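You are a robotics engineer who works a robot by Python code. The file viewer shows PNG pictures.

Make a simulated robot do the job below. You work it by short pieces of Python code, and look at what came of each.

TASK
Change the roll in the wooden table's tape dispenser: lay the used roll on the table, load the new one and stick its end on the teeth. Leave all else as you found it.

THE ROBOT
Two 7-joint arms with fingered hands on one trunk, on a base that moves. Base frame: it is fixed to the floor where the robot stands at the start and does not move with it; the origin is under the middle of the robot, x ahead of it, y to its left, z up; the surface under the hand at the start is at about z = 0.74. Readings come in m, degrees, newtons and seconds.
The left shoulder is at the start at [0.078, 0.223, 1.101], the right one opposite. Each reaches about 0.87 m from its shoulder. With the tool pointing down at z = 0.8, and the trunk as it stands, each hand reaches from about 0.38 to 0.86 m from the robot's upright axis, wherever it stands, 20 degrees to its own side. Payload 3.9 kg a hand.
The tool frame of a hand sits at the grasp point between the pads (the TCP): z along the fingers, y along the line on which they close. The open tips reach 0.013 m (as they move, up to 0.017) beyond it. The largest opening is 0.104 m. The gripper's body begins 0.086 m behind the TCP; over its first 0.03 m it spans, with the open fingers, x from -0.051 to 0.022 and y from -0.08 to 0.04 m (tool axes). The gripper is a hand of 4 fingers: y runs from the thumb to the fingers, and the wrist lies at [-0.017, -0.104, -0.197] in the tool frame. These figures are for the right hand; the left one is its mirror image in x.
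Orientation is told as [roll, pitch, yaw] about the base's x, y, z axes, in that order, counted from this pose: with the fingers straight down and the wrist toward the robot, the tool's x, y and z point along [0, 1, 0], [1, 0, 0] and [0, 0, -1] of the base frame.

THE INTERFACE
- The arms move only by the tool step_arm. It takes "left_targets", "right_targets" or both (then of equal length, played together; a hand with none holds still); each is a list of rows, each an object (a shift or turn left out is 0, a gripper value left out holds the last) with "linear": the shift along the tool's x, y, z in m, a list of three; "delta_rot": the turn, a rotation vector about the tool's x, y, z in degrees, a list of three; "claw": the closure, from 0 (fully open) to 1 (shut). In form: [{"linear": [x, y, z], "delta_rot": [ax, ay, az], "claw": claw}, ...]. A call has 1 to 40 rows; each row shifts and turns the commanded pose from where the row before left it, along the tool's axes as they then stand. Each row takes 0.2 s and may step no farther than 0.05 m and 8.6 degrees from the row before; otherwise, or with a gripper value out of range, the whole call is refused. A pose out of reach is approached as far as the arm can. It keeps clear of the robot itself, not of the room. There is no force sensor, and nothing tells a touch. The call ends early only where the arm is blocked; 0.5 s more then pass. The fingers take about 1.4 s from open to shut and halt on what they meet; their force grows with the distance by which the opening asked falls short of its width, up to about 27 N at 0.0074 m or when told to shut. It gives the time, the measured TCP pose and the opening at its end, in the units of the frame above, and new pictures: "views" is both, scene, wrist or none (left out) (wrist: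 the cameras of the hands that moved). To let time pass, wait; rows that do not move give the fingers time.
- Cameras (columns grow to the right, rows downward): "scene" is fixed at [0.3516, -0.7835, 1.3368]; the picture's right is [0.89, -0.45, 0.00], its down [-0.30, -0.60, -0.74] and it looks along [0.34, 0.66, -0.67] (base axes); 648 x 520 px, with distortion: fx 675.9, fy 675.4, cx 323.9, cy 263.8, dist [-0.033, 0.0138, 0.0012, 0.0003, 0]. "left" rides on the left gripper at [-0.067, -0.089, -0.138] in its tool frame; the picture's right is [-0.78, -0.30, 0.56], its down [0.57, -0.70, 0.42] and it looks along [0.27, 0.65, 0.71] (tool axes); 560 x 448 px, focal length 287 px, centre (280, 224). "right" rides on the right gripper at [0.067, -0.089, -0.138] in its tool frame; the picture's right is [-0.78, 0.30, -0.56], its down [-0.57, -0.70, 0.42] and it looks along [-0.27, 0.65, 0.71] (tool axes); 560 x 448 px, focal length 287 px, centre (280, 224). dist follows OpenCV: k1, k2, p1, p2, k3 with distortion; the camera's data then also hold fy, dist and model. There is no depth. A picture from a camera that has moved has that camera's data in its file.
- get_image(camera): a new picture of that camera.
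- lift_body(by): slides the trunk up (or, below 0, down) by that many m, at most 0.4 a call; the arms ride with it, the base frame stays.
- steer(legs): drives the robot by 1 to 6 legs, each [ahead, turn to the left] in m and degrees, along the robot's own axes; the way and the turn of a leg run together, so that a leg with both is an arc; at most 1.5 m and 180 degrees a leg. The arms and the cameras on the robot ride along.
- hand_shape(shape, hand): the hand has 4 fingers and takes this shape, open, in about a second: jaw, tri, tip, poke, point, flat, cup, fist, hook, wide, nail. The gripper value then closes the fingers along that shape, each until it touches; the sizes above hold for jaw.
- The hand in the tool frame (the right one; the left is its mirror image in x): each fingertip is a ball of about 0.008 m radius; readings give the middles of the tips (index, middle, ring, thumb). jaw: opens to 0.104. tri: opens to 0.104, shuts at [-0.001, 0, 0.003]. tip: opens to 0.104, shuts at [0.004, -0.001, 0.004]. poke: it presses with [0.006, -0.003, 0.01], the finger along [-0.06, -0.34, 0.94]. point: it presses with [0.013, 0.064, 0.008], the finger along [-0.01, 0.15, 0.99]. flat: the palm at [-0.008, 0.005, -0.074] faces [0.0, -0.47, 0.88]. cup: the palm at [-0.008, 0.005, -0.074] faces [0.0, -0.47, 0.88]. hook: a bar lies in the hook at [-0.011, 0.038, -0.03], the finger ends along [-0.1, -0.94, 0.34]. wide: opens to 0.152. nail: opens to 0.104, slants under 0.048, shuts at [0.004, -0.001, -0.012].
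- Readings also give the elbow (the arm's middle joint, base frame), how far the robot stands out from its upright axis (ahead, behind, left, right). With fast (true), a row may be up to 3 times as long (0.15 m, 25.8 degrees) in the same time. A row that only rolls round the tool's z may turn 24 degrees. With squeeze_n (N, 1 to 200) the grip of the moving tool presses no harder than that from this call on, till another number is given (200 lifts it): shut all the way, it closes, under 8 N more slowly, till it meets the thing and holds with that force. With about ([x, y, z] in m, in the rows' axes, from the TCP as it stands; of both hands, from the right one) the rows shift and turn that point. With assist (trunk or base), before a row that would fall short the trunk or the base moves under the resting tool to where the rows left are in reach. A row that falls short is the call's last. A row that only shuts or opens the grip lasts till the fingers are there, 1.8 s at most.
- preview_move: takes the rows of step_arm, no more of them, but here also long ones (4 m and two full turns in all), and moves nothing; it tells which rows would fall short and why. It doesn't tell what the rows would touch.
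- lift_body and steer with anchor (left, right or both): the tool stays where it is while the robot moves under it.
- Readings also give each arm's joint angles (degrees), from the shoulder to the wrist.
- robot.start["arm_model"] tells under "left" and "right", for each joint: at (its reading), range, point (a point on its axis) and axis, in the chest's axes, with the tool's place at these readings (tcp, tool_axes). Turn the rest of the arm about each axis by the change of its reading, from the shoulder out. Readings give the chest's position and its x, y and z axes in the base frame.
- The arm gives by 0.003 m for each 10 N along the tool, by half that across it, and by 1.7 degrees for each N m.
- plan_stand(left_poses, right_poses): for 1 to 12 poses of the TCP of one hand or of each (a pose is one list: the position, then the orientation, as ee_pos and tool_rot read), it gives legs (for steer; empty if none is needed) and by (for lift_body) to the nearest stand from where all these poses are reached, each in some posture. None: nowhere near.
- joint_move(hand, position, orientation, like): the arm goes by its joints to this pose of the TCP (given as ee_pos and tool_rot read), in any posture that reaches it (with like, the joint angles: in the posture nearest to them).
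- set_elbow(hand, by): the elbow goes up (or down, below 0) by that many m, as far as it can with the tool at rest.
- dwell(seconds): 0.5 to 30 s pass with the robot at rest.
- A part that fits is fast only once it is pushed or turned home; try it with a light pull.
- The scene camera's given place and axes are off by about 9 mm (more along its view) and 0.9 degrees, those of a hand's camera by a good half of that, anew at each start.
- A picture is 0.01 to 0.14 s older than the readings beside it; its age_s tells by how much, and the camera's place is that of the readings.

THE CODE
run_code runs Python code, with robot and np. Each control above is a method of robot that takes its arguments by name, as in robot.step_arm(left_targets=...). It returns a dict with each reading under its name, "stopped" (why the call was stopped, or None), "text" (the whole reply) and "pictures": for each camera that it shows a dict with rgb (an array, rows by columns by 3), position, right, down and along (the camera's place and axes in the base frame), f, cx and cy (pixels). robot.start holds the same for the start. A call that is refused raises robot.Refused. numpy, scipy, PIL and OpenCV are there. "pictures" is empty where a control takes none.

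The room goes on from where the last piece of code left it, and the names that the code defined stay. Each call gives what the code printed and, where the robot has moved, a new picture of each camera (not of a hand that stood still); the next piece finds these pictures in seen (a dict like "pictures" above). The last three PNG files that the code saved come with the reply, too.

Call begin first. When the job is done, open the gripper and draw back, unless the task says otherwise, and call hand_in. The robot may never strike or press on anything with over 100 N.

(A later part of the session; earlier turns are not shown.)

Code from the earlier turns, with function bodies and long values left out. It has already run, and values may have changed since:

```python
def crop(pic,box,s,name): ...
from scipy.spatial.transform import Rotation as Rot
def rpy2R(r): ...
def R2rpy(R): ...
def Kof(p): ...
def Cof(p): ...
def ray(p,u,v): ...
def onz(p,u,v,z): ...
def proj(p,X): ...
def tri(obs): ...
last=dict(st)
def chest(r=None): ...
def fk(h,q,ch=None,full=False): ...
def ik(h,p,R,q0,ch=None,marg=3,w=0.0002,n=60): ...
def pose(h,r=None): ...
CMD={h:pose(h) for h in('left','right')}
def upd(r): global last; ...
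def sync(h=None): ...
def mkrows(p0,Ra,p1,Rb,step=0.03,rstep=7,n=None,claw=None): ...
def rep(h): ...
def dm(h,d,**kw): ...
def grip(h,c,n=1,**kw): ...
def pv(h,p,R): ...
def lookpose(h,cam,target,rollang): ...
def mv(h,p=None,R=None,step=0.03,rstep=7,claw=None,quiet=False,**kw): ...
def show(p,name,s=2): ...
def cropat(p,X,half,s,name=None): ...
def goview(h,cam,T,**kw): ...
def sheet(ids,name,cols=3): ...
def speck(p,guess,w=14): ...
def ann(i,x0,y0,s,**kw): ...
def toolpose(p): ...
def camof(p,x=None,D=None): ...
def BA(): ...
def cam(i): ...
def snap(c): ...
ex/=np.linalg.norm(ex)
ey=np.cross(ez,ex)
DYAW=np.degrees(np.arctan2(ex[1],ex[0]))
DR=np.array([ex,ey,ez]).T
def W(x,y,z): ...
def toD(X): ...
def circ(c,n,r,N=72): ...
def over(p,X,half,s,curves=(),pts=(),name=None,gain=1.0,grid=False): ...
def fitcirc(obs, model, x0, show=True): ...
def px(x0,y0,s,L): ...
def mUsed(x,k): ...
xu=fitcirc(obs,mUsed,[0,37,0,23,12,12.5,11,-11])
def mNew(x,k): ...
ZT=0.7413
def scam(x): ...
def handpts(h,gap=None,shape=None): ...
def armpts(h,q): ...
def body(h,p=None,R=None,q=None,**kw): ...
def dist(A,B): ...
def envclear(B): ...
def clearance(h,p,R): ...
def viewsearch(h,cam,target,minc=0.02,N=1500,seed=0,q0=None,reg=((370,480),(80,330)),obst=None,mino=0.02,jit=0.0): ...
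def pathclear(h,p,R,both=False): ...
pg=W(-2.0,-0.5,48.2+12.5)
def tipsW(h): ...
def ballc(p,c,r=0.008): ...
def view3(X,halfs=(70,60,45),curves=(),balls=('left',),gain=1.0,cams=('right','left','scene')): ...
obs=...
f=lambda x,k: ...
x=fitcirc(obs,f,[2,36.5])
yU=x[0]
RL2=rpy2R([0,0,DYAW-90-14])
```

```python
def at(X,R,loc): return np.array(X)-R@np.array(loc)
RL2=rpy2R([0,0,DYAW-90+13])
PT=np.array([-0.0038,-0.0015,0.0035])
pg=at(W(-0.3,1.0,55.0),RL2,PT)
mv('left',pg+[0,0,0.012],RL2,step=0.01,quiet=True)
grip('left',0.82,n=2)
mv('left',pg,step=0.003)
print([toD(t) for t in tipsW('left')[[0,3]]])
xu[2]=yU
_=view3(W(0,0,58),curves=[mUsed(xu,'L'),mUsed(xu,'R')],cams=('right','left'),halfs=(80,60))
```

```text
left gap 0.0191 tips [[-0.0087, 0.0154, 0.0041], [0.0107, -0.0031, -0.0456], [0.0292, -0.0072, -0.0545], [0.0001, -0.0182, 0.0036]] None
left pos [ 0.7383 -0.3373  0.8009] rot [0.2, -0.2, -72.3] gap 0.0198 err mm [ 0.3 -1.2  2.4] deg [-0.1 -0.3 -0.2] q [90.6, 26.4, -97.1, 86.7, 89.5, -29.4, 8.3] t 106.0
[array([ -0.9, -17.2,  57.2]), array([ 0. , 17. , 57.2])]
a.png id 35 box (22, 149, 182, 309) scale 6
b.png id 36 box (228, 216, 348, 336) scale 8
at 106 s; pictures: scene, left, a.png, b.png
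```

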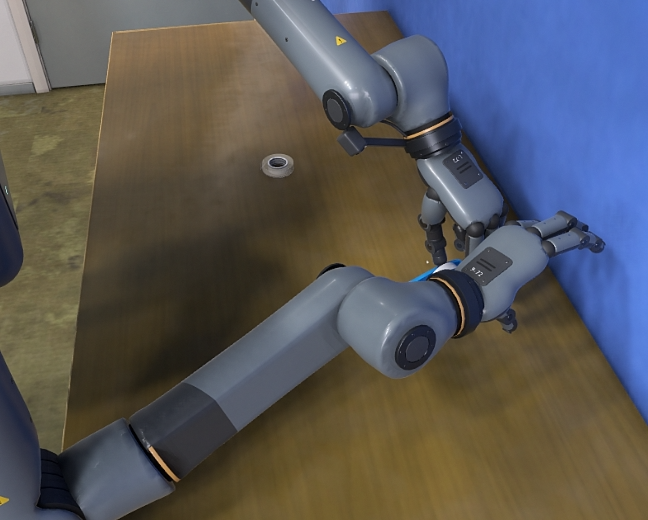

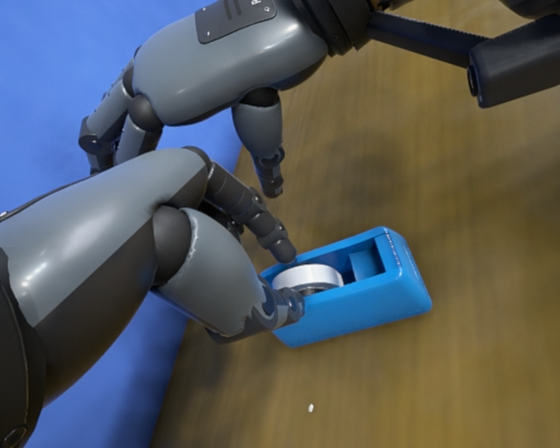

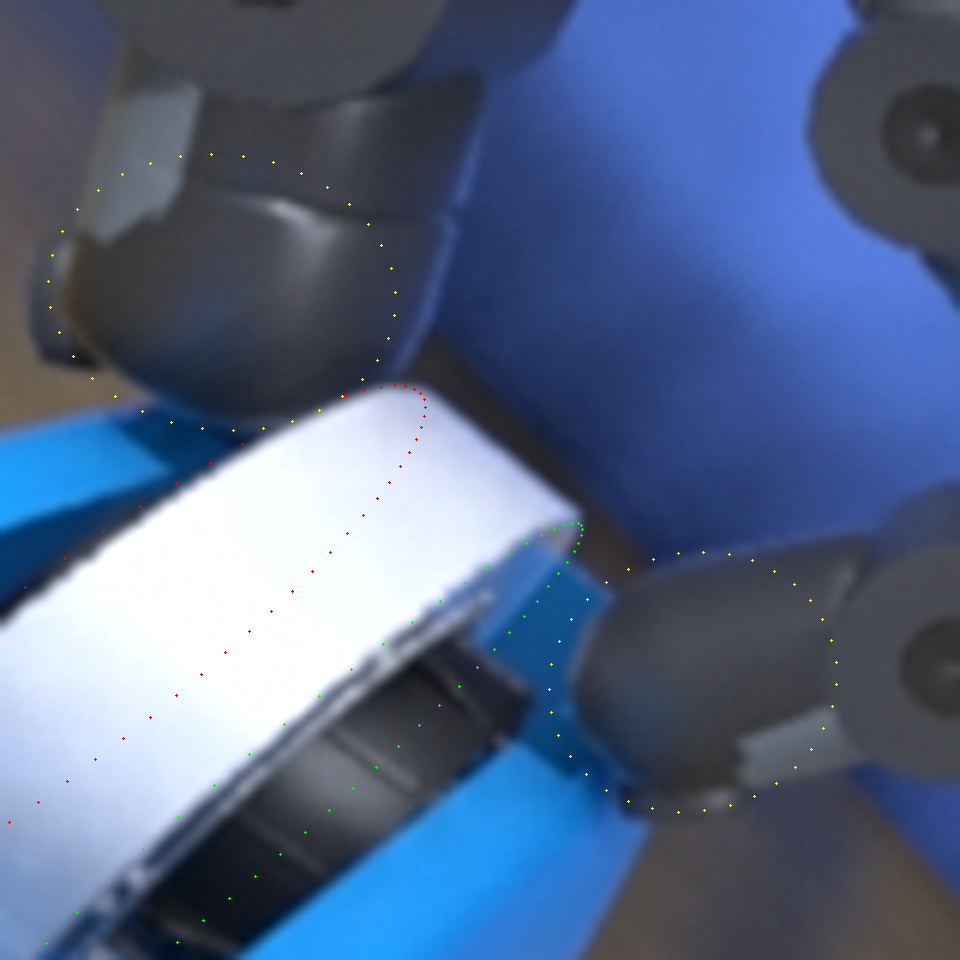

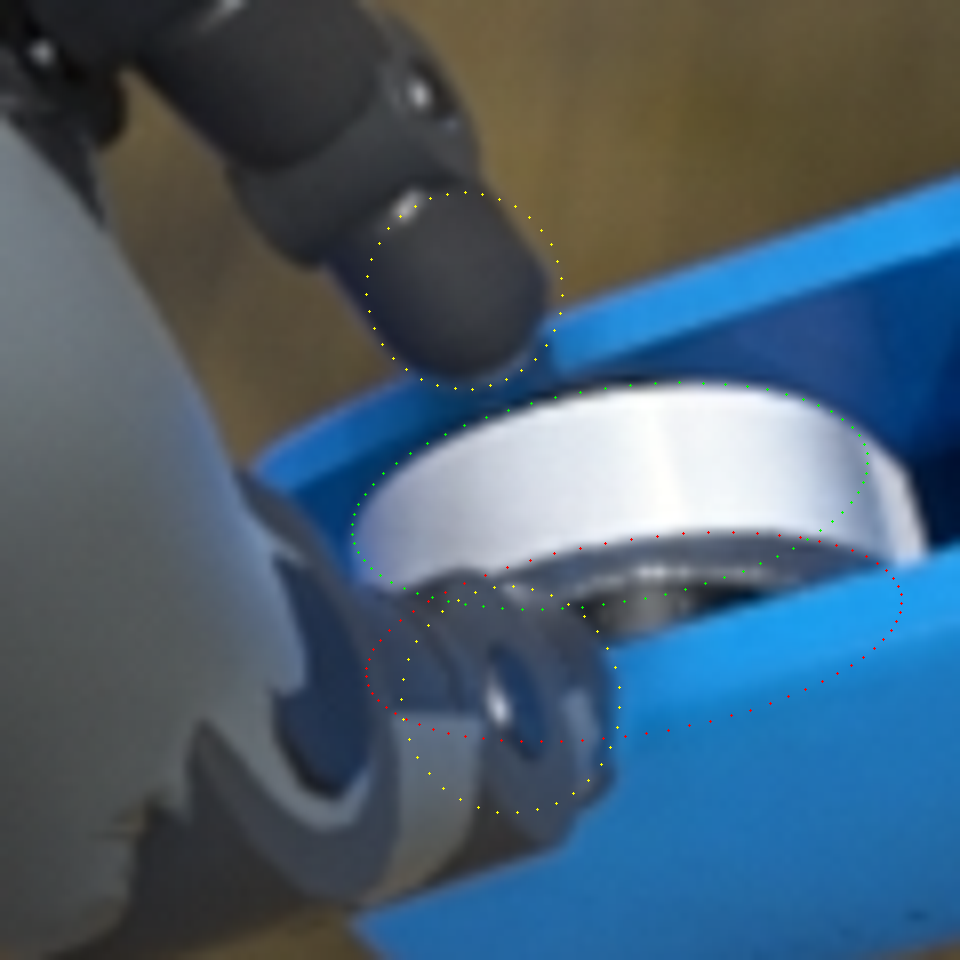

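```python
dm('left',[0,0.001,0.001],step=0.002)
grip('left',1.0,n=2,squeeze_n=5)
print([toD(t) for t in tipsW('left')[[0,3]]])
dm('left',[0,0,0.012],step=0.0015)
print(last['left_fingertips'])
_=view3(W(0,0,62),cams=('right','left'),halfs=(95,60),balls=())
```

```text
left pos [ 0.7388 -0.3366  0.7999] rot [-0.1, -0.2, -72.2] gap 0.0185 err mm [ 0.8 -1.5  0.4] deg [-0.2  0.  -0.1] q [90.6, 26.6, -97.1, 87.0, 89.4, -29.3, 8.4] t 106.4
left gap 0.0099 tips [[-0.0078, 0.0098, 0.0037], [0.0108, -0.003, -0.0517], [0.0303, -0.0075, -0.0598], [-0.0003, -0.0136, 0.0033]] None
[array([-2.2, -9.6, 56.3]), array([-0.1, 14.9, 56.7])]
left pos [ 0.7397 -0.3366  0.8103] rot [0.1, 0.0, -72.1] gap 0.0098 err mm [ 1.7 -1.5 -1.2] deg [ 0.  -0.1 -0. ] q [91.3, 27.3, -96.2, 87.6, 90.2, -30.5, 8.1] t 109.6
[[-0.0078, 0.0098, 0.0037], [0.0108, -0.0027, -0.0564], [0.0305, -0.0048, -0.0632], [0.0001, -0.013, 0.0015]]
a.png id 37 box (15, 126, 205, 316) scale 5
b.png id 38 box (234, 217, 354, 337) scale 8
at 110 s; pictures: scene, left, a.png, b.png
```

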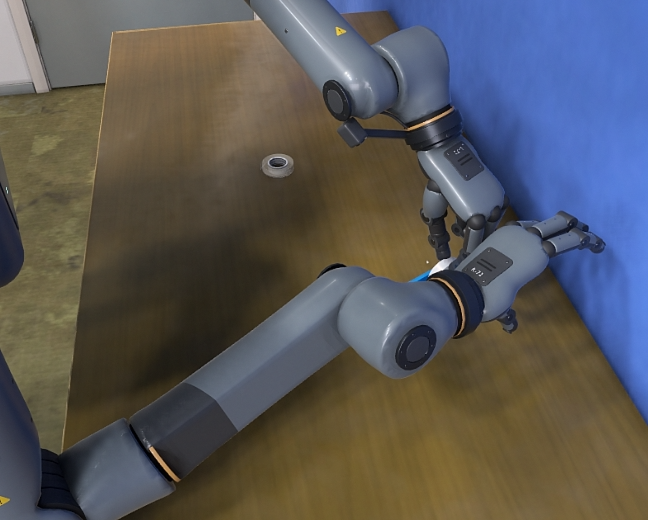

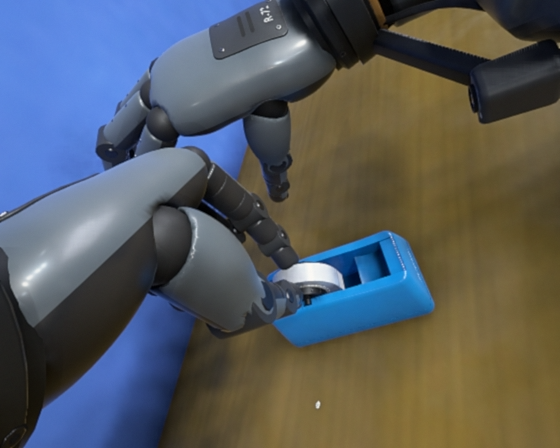

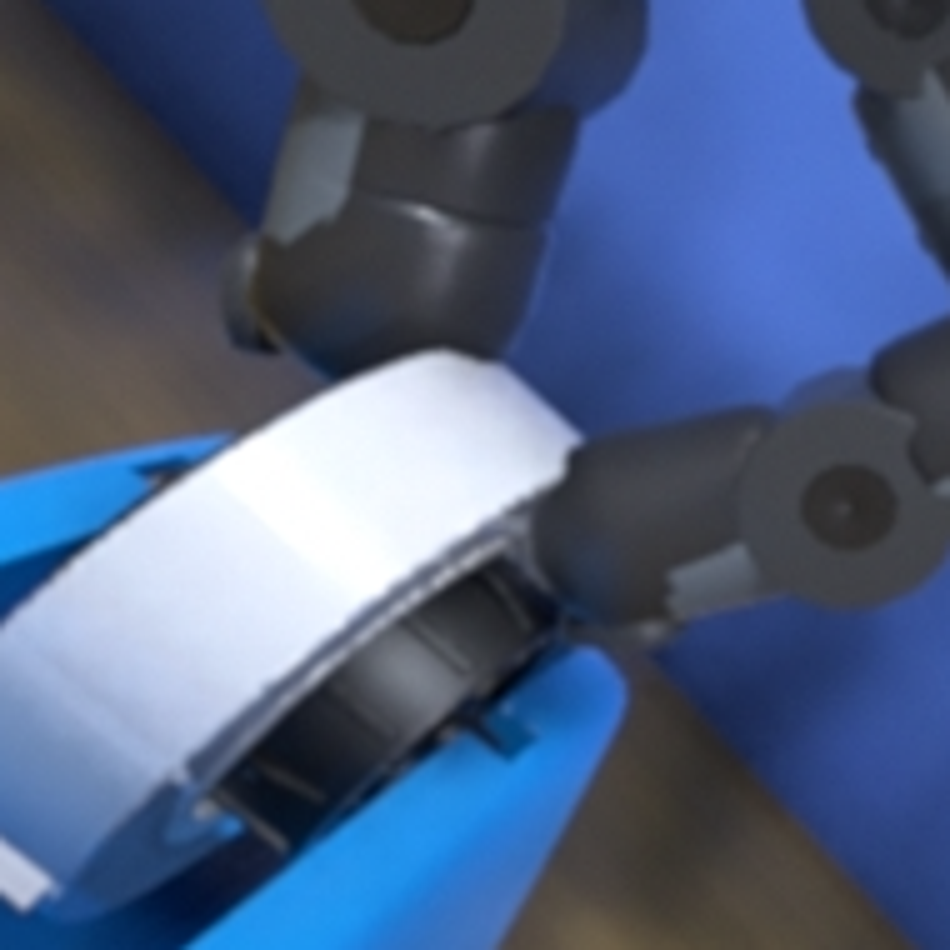

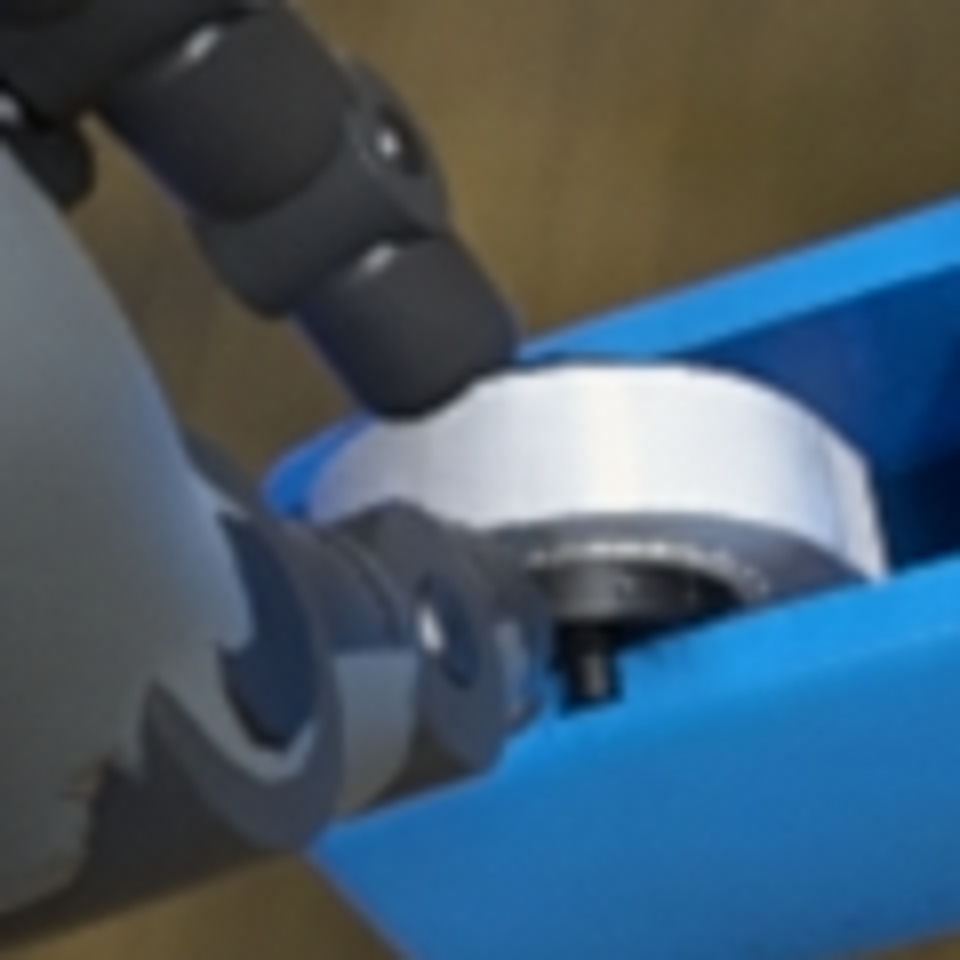

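```python
RH=rpy2R([90,0,DYAW])
HC=W(0,2,105)
pre=HC-0.075*ey
w1=np.array([0.78,-0.47,0.86])
print(pathclear('right',w1,CMD['right'][1],True))
q,e=ik('right',at(HC,RH,[0,0,0.0055]),RH,last['right_joint angles']);print(q,e,fk('right',q,full=True)[2][3:])
pl=CMD['left'][0]+[0,0,0.058]
print(dist(body('right',at(HC,RH,[0,0,0.0055]),RH,q,gap=0.06,shape='tri'),body('left',pl,CMD['left'][1],ik('left',pl,CMD['left'][1],last['left_joint angles'])[0])))
mv('right',w1,quiet=True)
print(pathclear('right',pre+[0,-0.02,0.01],RH,True))
pv('right',pre+[0,-0.02,0.01],RH)
```

```text
(np.float64(0.0241), np.float64(0.0193))
[  4.4394  14.1428  12.16    98.4233  96.9121 -67.5653  16.6013] 7.177526567687231e-06 [[ 0.3011 -0.4775  0.8252]
 [ 0.4116 -0.5016  0.826 ]
 [ 0.6474 -0.5451  0.8282]
 [ 0.6766 -0.4985  0.8282]]
0.022867560433992677
(np.float64(0.0234), np.float64(0.0525))
every row is in reach
right fingertips at the last pose, as now bent (base frame): [[0.799, -0.421, 0.865], [0.8, -0.42, 0.842], [0.8, -0.424, 0.818], [0.68, -0.433, 0.854]]
at 111 s; pictures: scene, right
```

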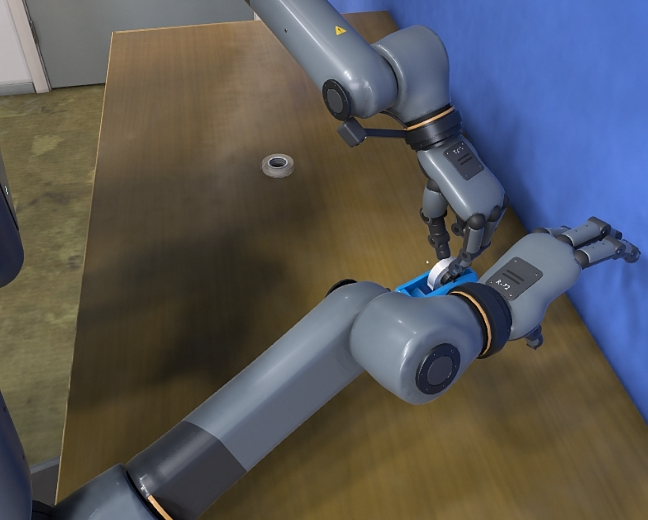

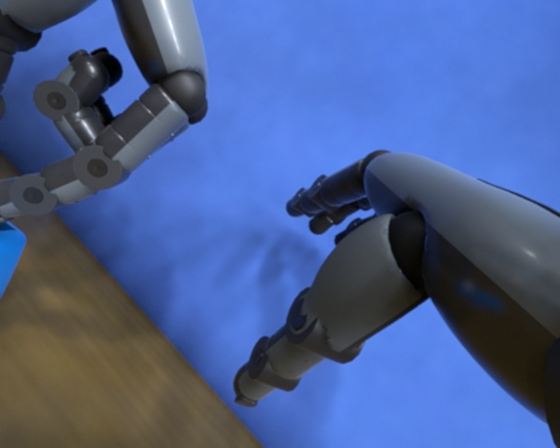

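```python
mv('right',pre+[0,-0.02,0.01],RH)
upd(robot.hand_shape(shape='tri',hand='right'));grip('right',0.36,n=1)
mv('right',pre,quiet=True)
print('left gap',last['left_finger_gap'])
if last['left_finger_gap']>0.007:
    dm('left',[0,0,0.02],step=0.004,quiet=True);dm('left',[0,0,0.038],step=0.008)
_=view3(HC,cams=('right','left','scene'),halfs=(60,60,40),balls=())
```

```text
right pos [ 0.74   -0.4299  0.8543] rot [90.5, 0.3, 5.1] gap 0.1039 err mm [-0.6 -0.3 -0.7] deg [0.5 0.3 0.2] q [6.1, 39.1, 5.0, 86.5, 125.3, -62.7, 7.4] t 114.2
right gap 0.0647 tips [[0.0106, 0.0403, 0.0043], [-0.0116, 0.0415, 0.004], [-0.0305, -0.0071, -0.0538], [-0.0002, -0.0423, 0.003]] None
left gap 0.0066
a.png id 39 box (174, 248, 294, 368) scale 8
b.png id 40 box (191, 196, 311, 316) scale 8
c.png id 41 box (412, 197, 492, 277) scale 12
at 117 s; pictures: scene, right, left, a.png, b.png, c.png
```

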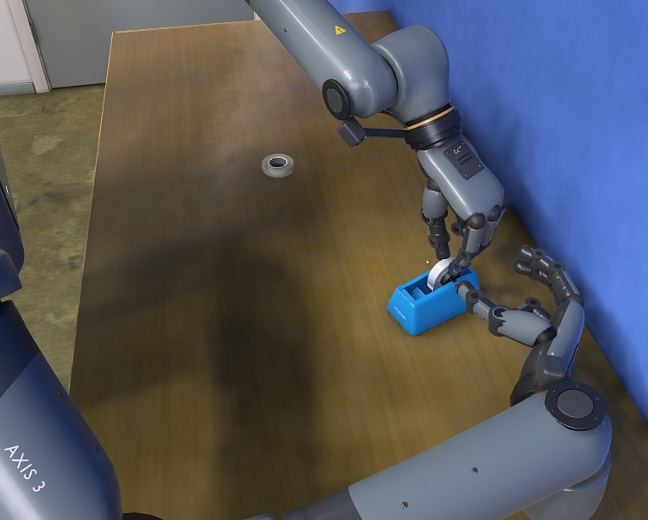

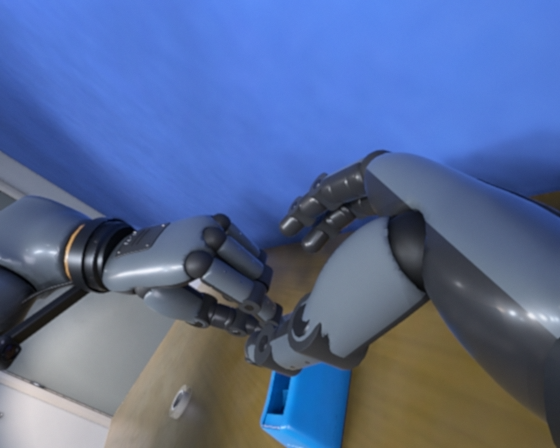

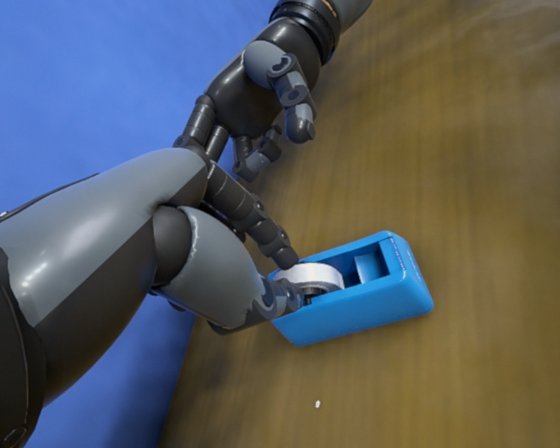

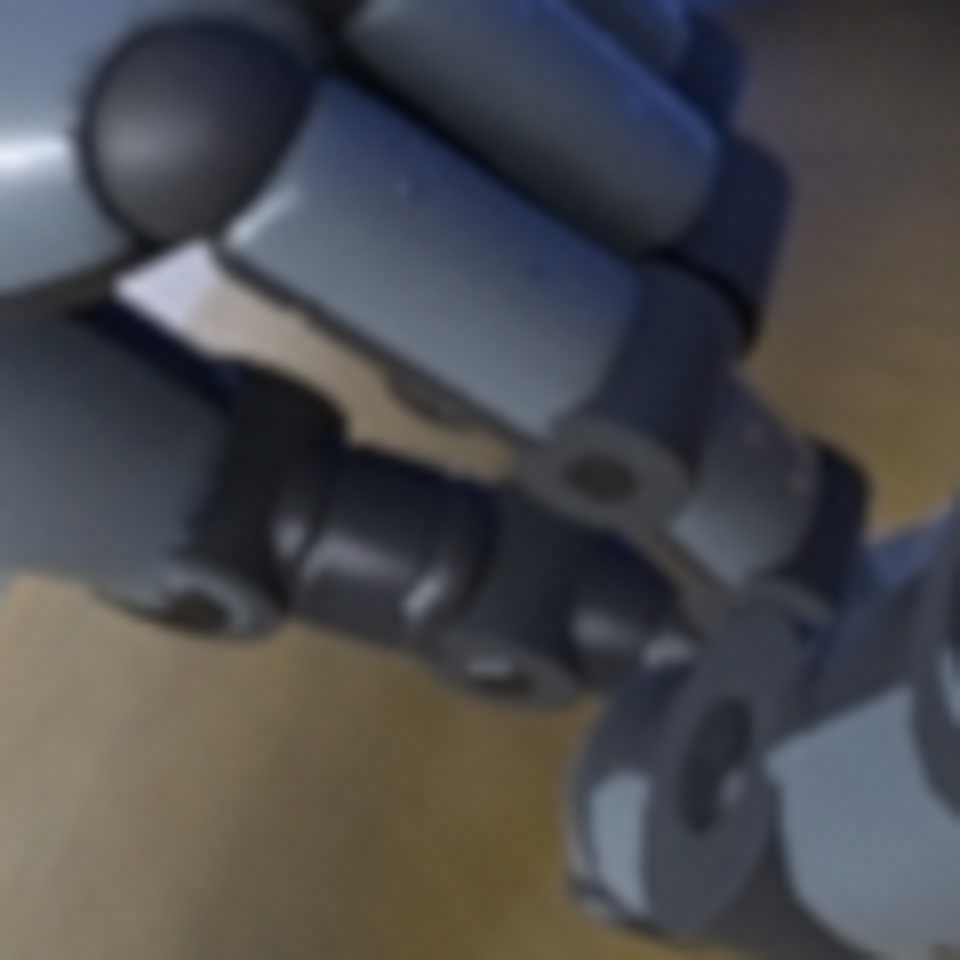

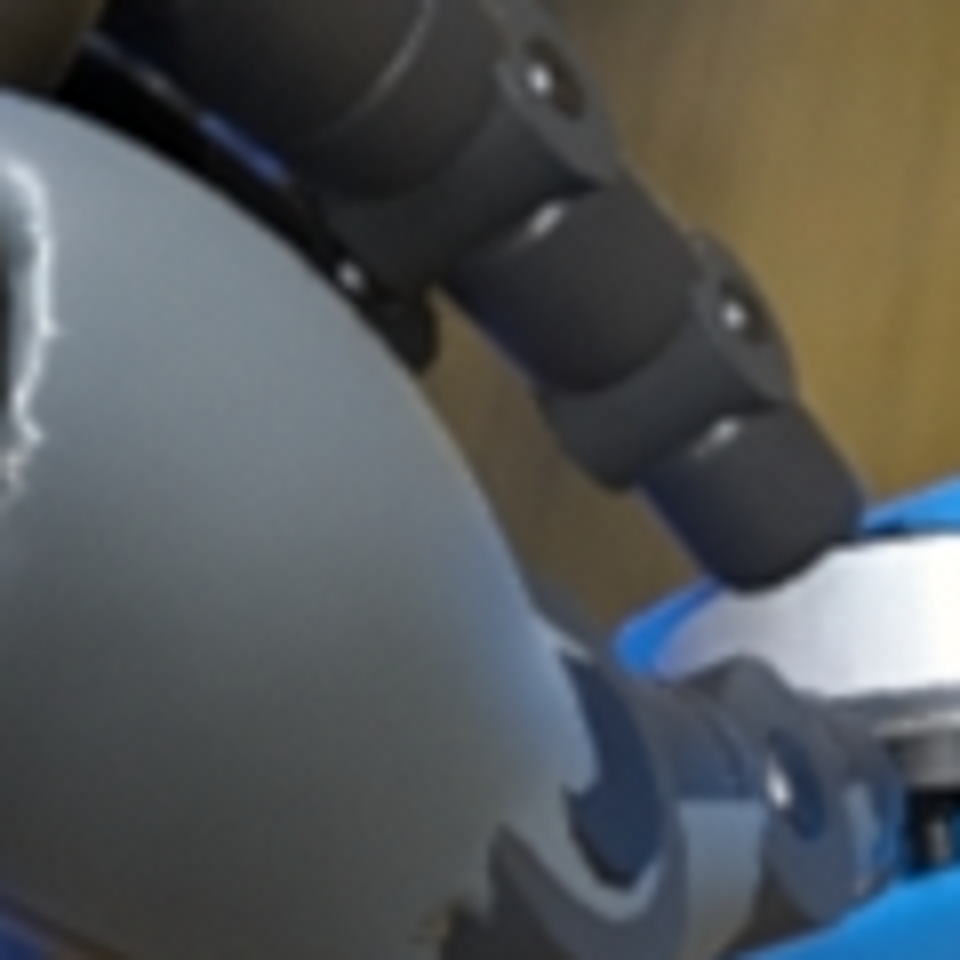

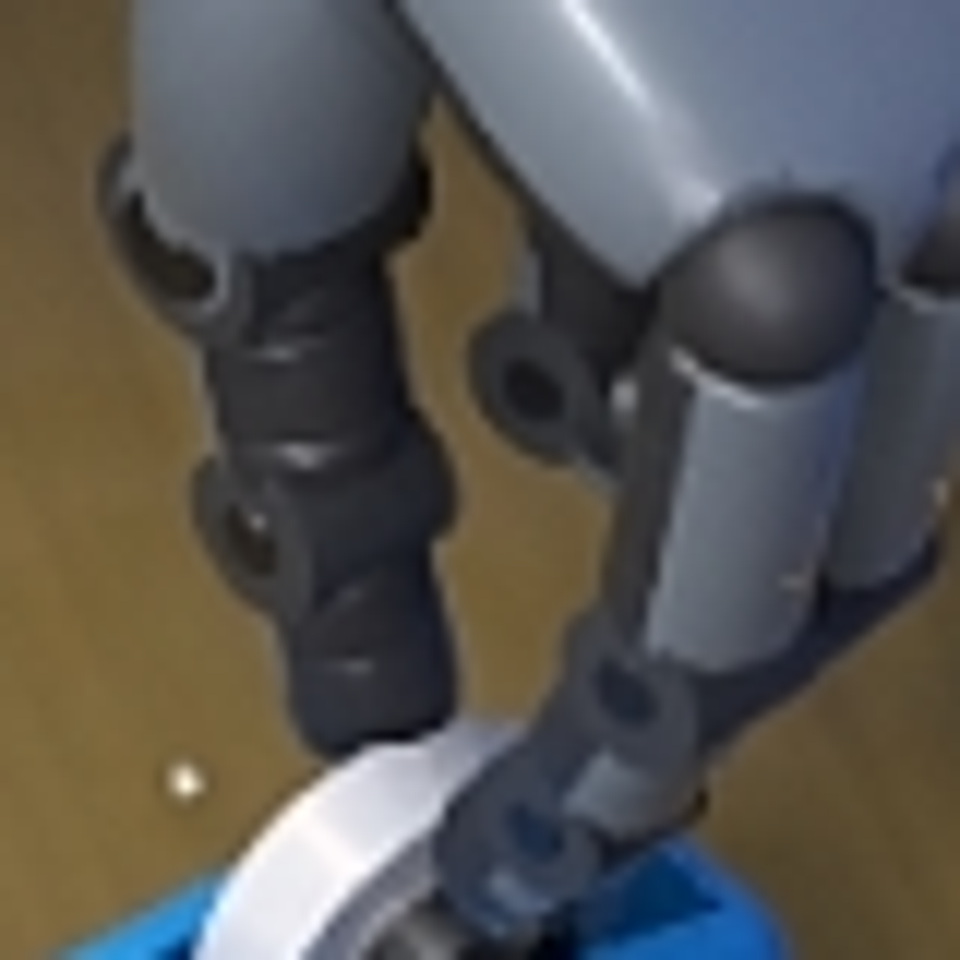

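```python
dm('left',[0,0,-0.009],step=0.003)
grip('left',0.75,n=2,squeeze_n=200)
dm('left',[0,0,0.05],step=0.015)
print('ramp L',*[(toD(X),e) for X,e in [tri([(cam(17),35+165/6,62+632/6),(cam(19),27+300/6,166+292/6),(cam(20),88+345/6,190+263/6)])]])
print('ramp R',*[(toD(X),e) for X,e in [tri([(cam(3),380+595/6,130+378/6),(cam(7),309+746/6,174+385/6),(cam(8),301+620/4,-26+130/4)])]])
_=view3(W(0,0,45),cams=('left','scene'),halfs=(60,40),balls=(),curves=[mUsed(xu,'L'),mUsed(xu,'R')])
```

```text
left pos [ 0.7378 -0.3368  0.8017] rot [-0.1, 0.0, -72.2] gap 0.0066 err mm [-0.2 -1.7 -0.8] deg [-0.   0.1 -0.1] q [90.6, 26.8, -96.7, 87.2, 89.3, -29.9, 8.4] t 118.1
left gap 0.0247 tips [[-0.0094, 0.02, 0.0058], [0.0118, -0.004, -0.0465], [0.0291, -0.0069, -0.0535], [-0.0001, -0.0214, 0.0036]] None
left pos [ 0.7378 -0.3349  0.8537] rot [0.2, 0.0, -72.1] gap 0.0247 err mm [-0.2  0.2  1.2] deg [ 0.1 -0.2 -0. ] q [93.6, 30.1, -92.5, 90.3, 92.6, -34.7, 7.7] t 121.3
ramp L (array([-33.5,  11.6,  32.6]), [[0.2, -0.2], [-0.1, -1.1], [-0.2, 0.8]])
ramp R (array([-34.2, -11.8,  34.1]), [[0.2, 0.2], [-0.3, 0.1], [-0.2, -0.0]])
a.png id 42 box (271, 239, 391, 359) scale 8
b.png id 43 box (407, 236, 487, 316) scale 12
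at 121 s; pictures: scene, left, a.png, b.png
```

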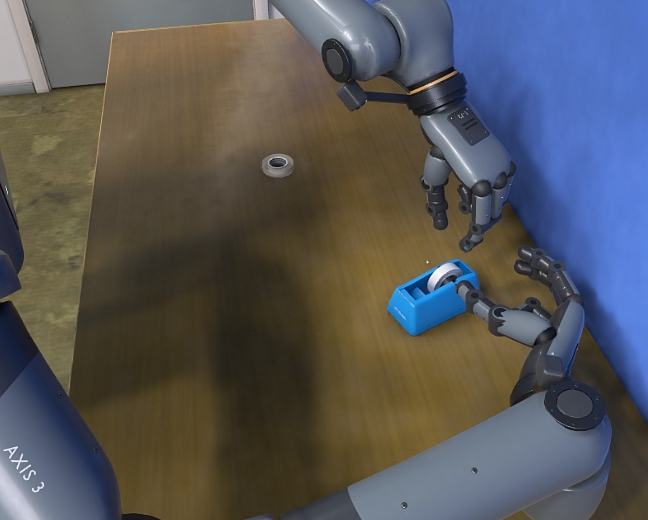

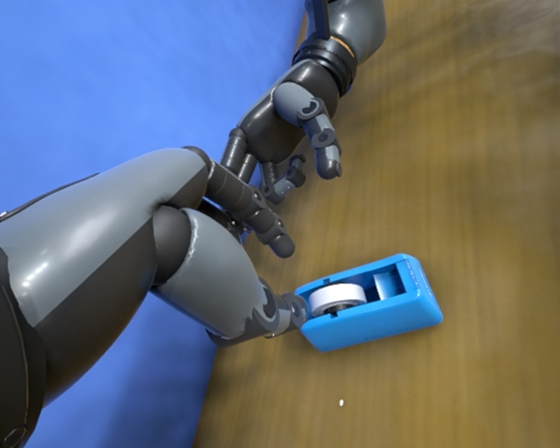

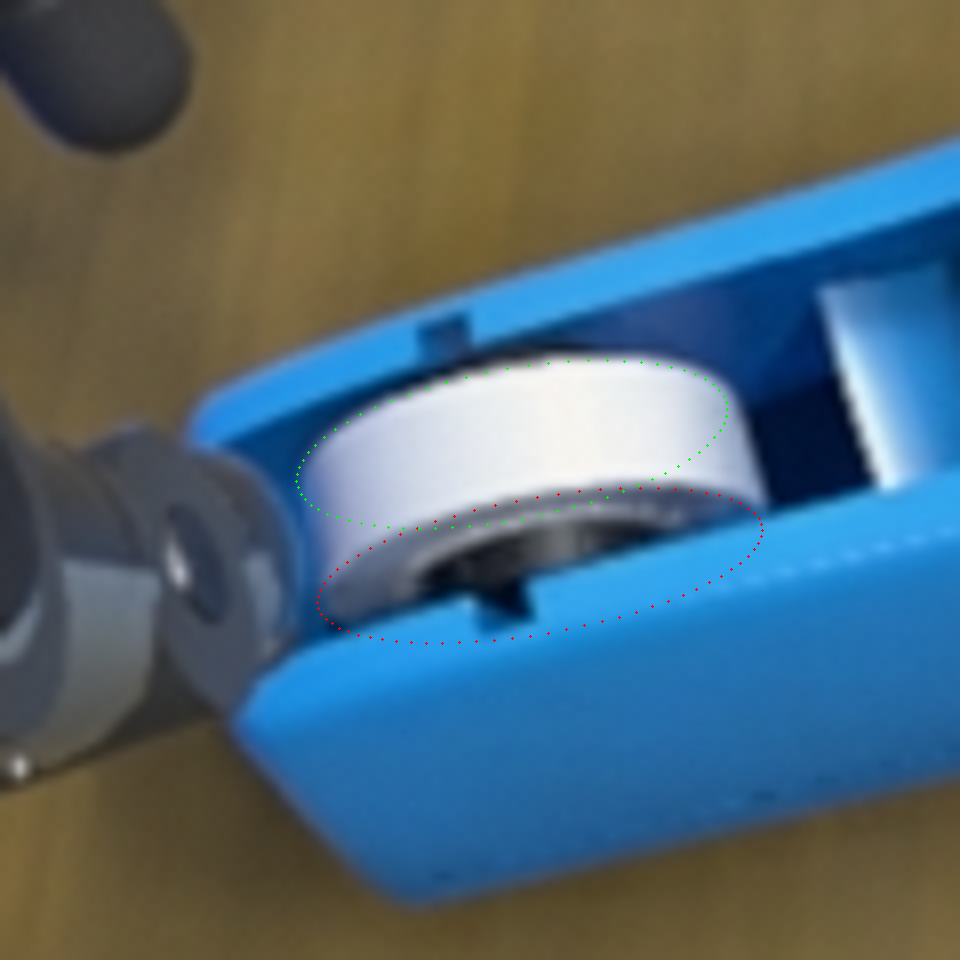

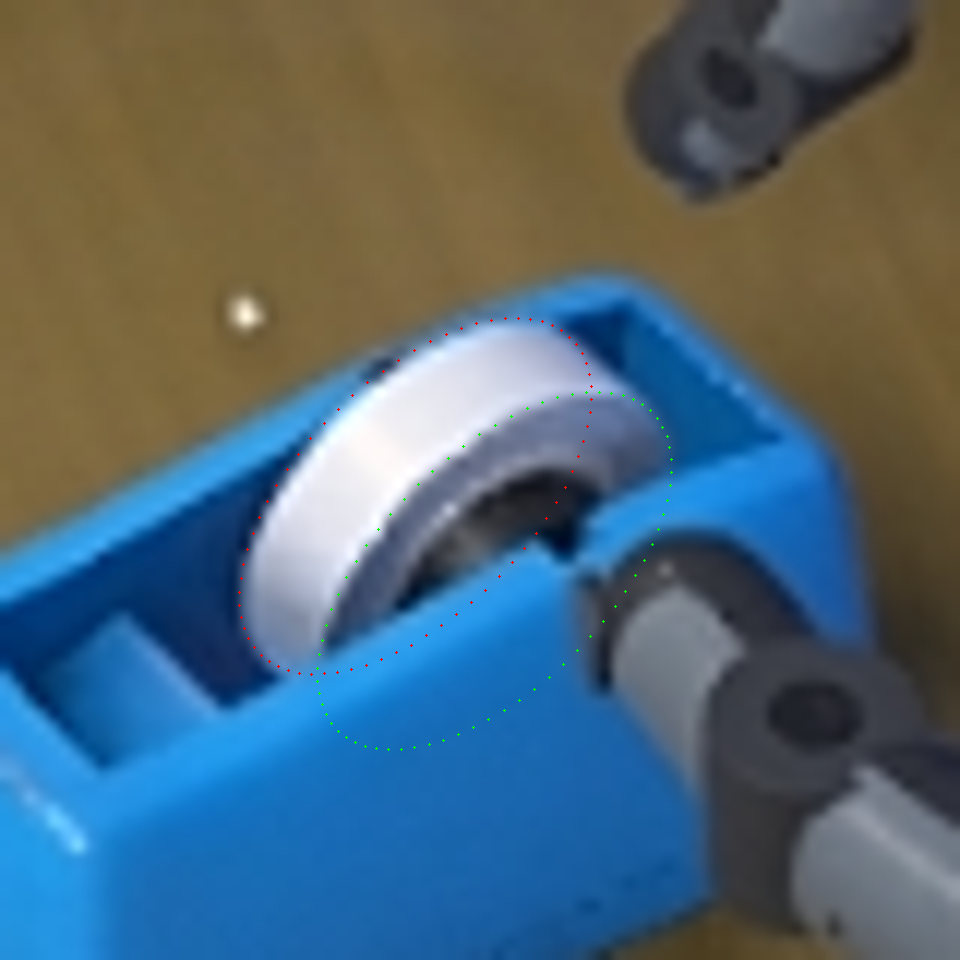

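```python
HC=W(-0.7,1.3,83.5)
RH=Rot.from_rotvec(ex*np.radians(-4)).as_matrix()@rpy2R([90,0,DYAW]);print(RH[:,2])
pR=at(HC,RH,[-0.001,-0.0005,0.005])
pg=at(W(0.3,1.6,55.6),RL2,PT)
qR,e=ik('right',pR,RH,last['right_joint angles']);qL,e2=ik('left',pg,RL2,last['left_joint angles'])
for back in(0.0,0.02,0.04,0.05):
    B=body('right',pR-back*ey,RH,qR,gap=0.06)
    print(back,[round(dist(B,body('left',pg+[0,0,u],RL2,qL,gap=0.012)),4) for u in(0,0.02,0.048,0.06)],'table',(B[0][:,2]-B[1]).min()-ZT,envclear(B))
mv('right',pR-0.05*ey,RH,step=0.015)
grip('right',0.42,n=2)
```

```text
[-0.0855  0.9939 -0.0698]
0.0 [np.float64(-0.008), np.float64(0.0103), np.float64(0.0214), np.float64(0.0253)] table 0.025434164142909776 0.003586077034117119
0.02 [np.float64(-0.0045), np.float64(0.0146), np.float64(0.0226), np.float64(0.0269)] table 0.025434164142909776 0.004128994208017912
0.04 [np.float64(0.0059), np.float64(0.0204), np.float64(0.0295), np.float64(0.0332)] table 0.025434164142909776 0.010275842254904324
0.05 [np.float64(0.0131), np.float64(0.0254), np.float64(0.0356), np.float64(0.0389)] table 0.025434164142909776 0.018526107167656812
right pos [ 0.7369 -0.3903  0.8242] rot [86.1, 0.2, 5.0] gap 0.0671 err mm [-1.8 -0.  -0.6] deg [0.1 0.2 0.1] q [5.1, 38.2, -0.4, 89.9, 121.5, -56.8, 5.3] t 122.3
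right gap 0.061 tips [[0.0095, 0.0379, 0.0044], [-0.0113, 0.0383, 0.0035], [-0.0305, -0.0071, -0.0538], [-0.0005, -0.0382, 0.0033]] None
at 123 s; pictures: scene, right
```

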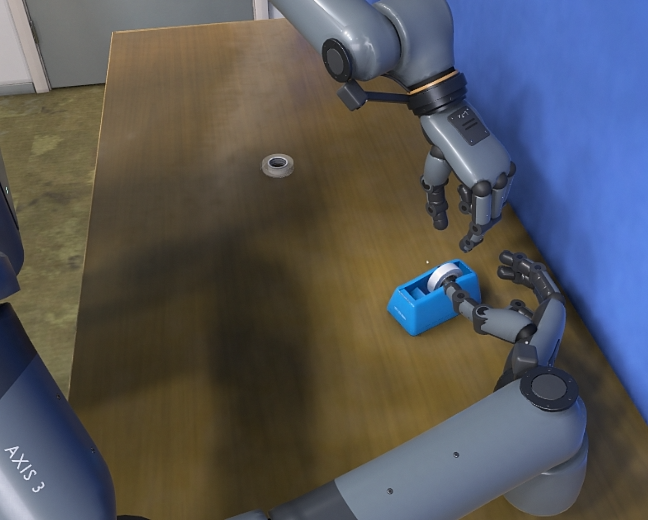

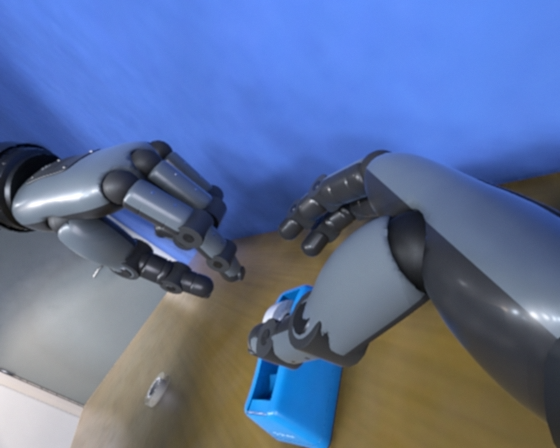

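```python
mv('left',pg+[0,0,0.012],RL2,step=0.015,quiet=True)
grip('left',0.82,n=2)
mv('left',pg,step=0.003)
grip('left',1.0,n=1,squeeze_n=4)
print([toD(t) for t in tipsW('left')[[0,3]]])
g0=last['left_finger_gap']
dm('left',[0,0,0.014],step=0.003,quiet=True);g1=last['left_finger_gap'];k1=snap('left');print(g0,g1)
if g1>0.008:
    dm('left',[0,0,0.0345],step=0.009,quiet=True);g2=last['left_finger_gap'];print(g2)
    k2=snap('left');k3=snap('scene')
    if g2>0.006:
        mv('right',pR,step=0.015,quiet=True);k4=snap('left');print(last['left_finger_gap'])
        grip('right',1.0,n=1,squeeze_n=10)
rep('left');rep('right')
_=view3(HC,cams=('right','left','scene'),halfs=(60,60,40),balls=())
```

```text
left gap 0.0195 tips [[-0.0078, 0.0148, 0.0038], [0.0109, -0.0029, -0.0457], [0.0291, -0.0069, -0.0535], [0.0001, -0.0167, 0.002]] None
left pos [ 0.7376 -0.3366  0.8009] rot [0.1, -0.1, -72.2] gap 0.0195 err mm [-1.  -1.1  1.8] deg [-0.1 -0.1 -0.1] q [90.0, 26.7, -96.1, 87.0, 88.9, -30.3, 8.2] t 126.6
left gap 0.0078 tips [[-0.0077, 0.0093, 0.0037], [0.0105, -0.0023, -0.0504], [0.0297, -0.0066, -0.0586], [-0.0004, -0.0141, 0.0031]] None
[array([ -1.8, -10.5,  57.1]), array([ 0.1, 13.9, 57.7])]
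0.0078 0.0071
left pos [ 0.7385 -0.3358  0.8132] rot [0.0, 0.0, -72.0] gap 0.0071 err mm [-0.1 -0.3  0.1] deg [0.  0.  0.1] q [91.9, 27.4, -96.6, 87.8, 90.8, -30.3, 8.2] t 129.3
right pos [ 0.7373 -0.3901  0.824 ] rot [86.1, 0.0, 4.9] gap 0.0613 err mm [-1.4  0.2 -0.8] deg [ 0.1  0.  -0. ] q [5.2, 38.3, -0.5, 89.8, 121.7, -56.7, 5.1] t 129.3
a.png id 45 box (183, 240, 303, 360) scale 8
b.png id 46 box (217, 209, 337, 329) scale 8
c.png id 47 box (410, 211, 490, 291) scale 12
at 129 s; pictures: scene, left, a.png, b.png, c.png
```

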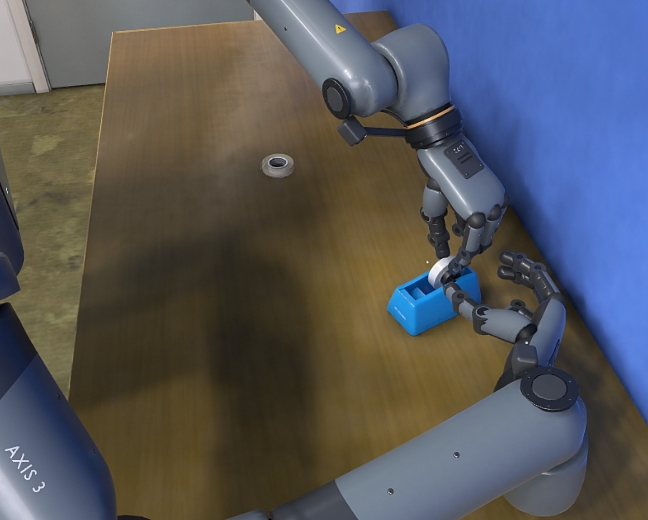

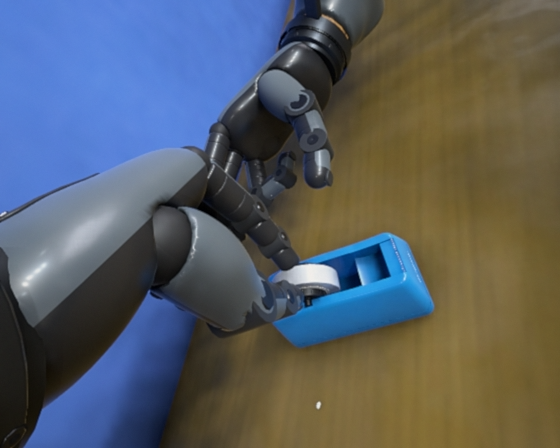

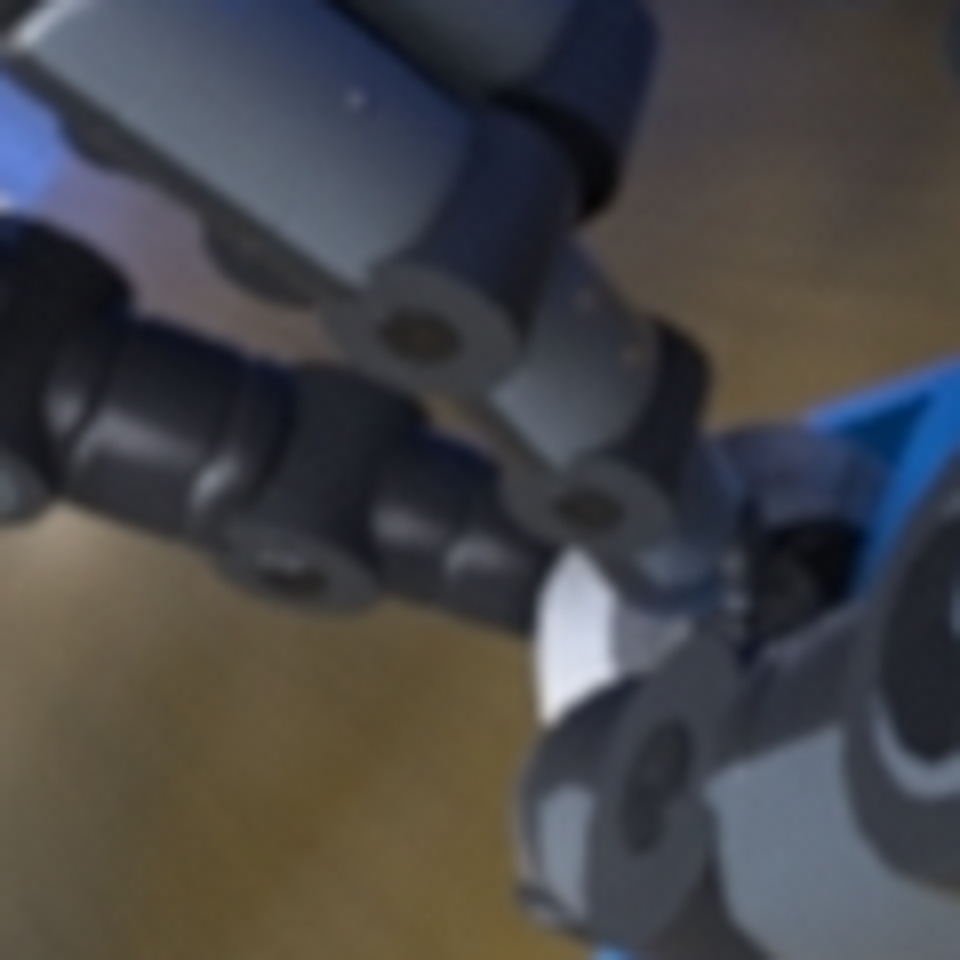

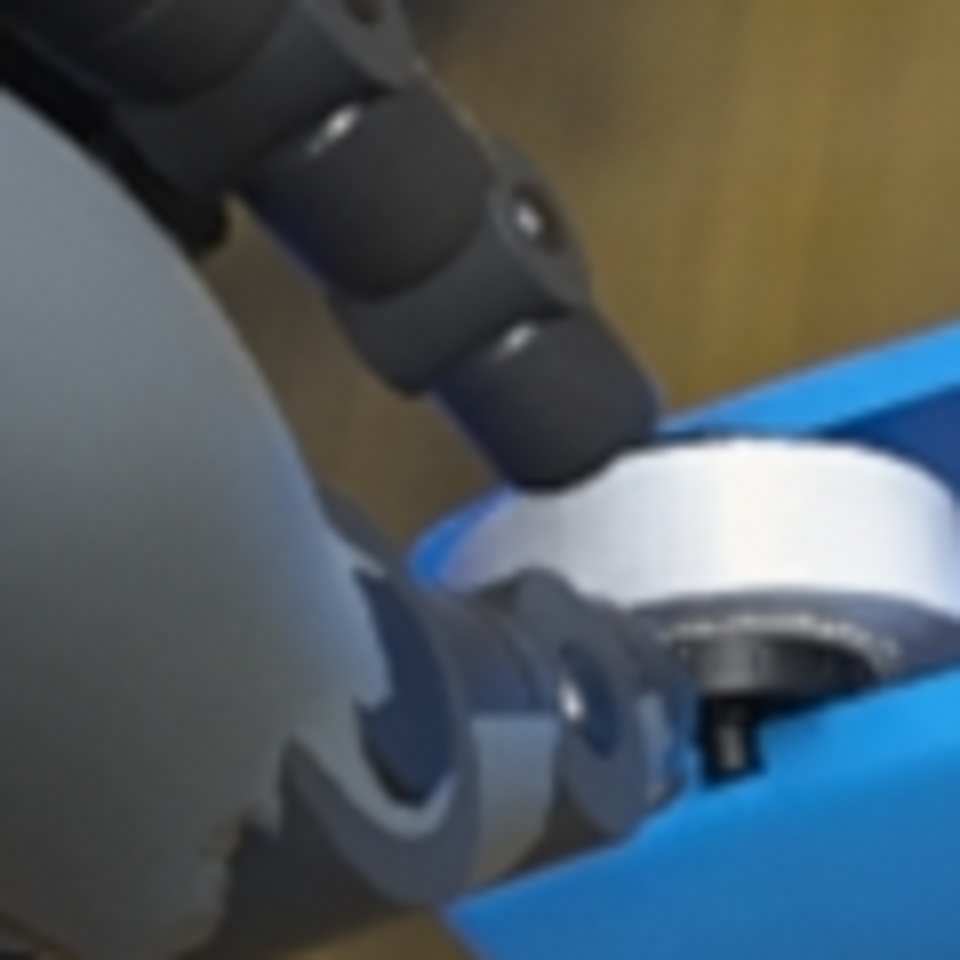

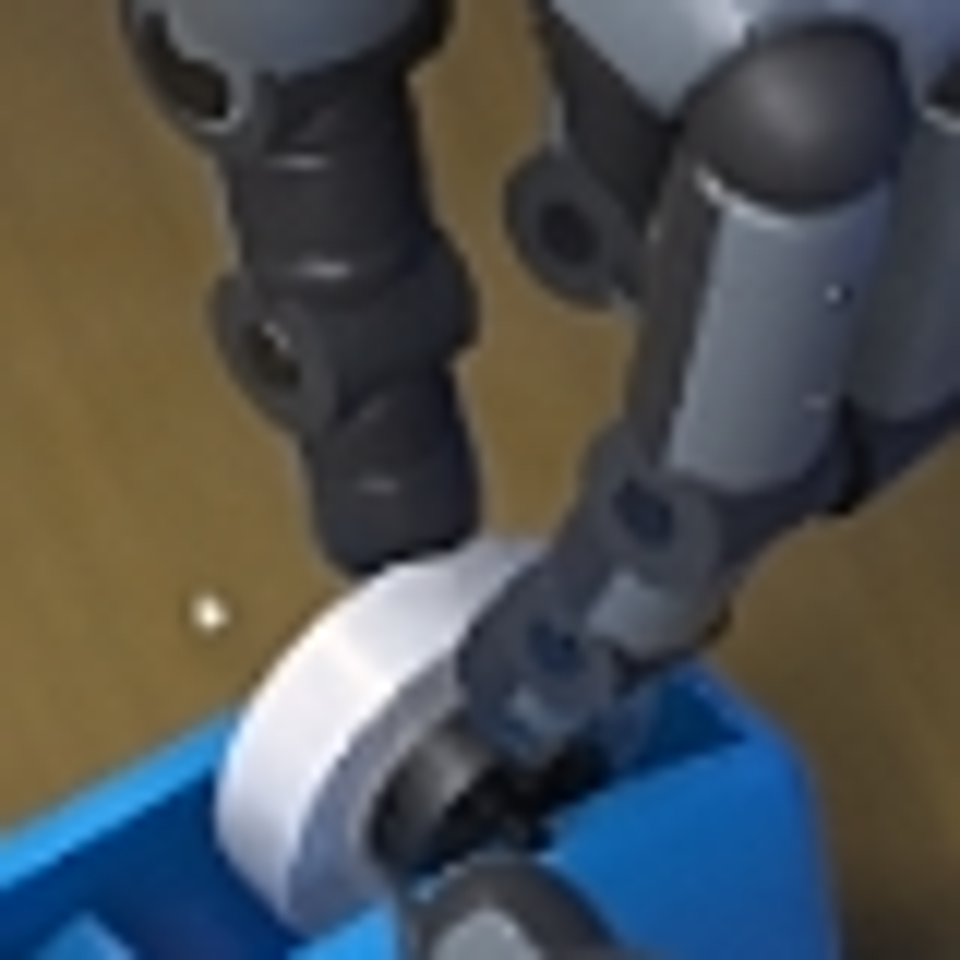

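```python
print(last['left_finger_gap'])
dm('left',[0,0,0.035],step=0.009,quiet=True);g2=last['left_finger_gap'];print(g2)
k2=snap('left');k3=snap('scene')
if g2>0.004:
    mv('right',pR+[0.001,0,0.0005],step=0.015,quiet=True);k4=snap('left');print(last['left_finger_gap'])
    grip('right',1.0,n=1,squeeze_n=10)
rep('left');rep('right')
_=view3(HC,cams=('right','left','scene'),halfs=(60,60,40),balls=())
```

```text
0.0071
0.0071
0.0071
right gap 0.038 tips [[0.0082, 0.0253, 0.0052], [-0.0111, 0.0259, 0.0044], [-0.0301, -0.006, -0.0557], [0.0007, -0.0291, 0.0029]] None
left pos [ 0.7381 -0.3353  0.8472] rot [0.0, 0.0, -72.1] gap 0.007 err mm [-0.5  0.2 -0.9] deg [ 0.  0. -0.] q [94.1, 29.6, -93.7, 89.9, 93.0, -33.7, 7.7] t 133.2
right pos [ 0.7362 -0.3405  0.8251] rot [86.2, 0.1, 5.0] gap 0.038 err mm [ 0.8 -0.  -0.2] deg [0.2 0.1 0.1] q [4.2, 36.4, -4.8, 96.1, 117.7, -50.1, 8.3] t 133.2
a.png id 51 box (224, 226, 344, 346) scale 8
b.png id 52 box (246, 226, 366, 346) scale 8
c.png id 53 box (410, 211, 490, 291) scale 12
at 133 s; pictures: scene, right, left, a.png, b.png, c.png
```

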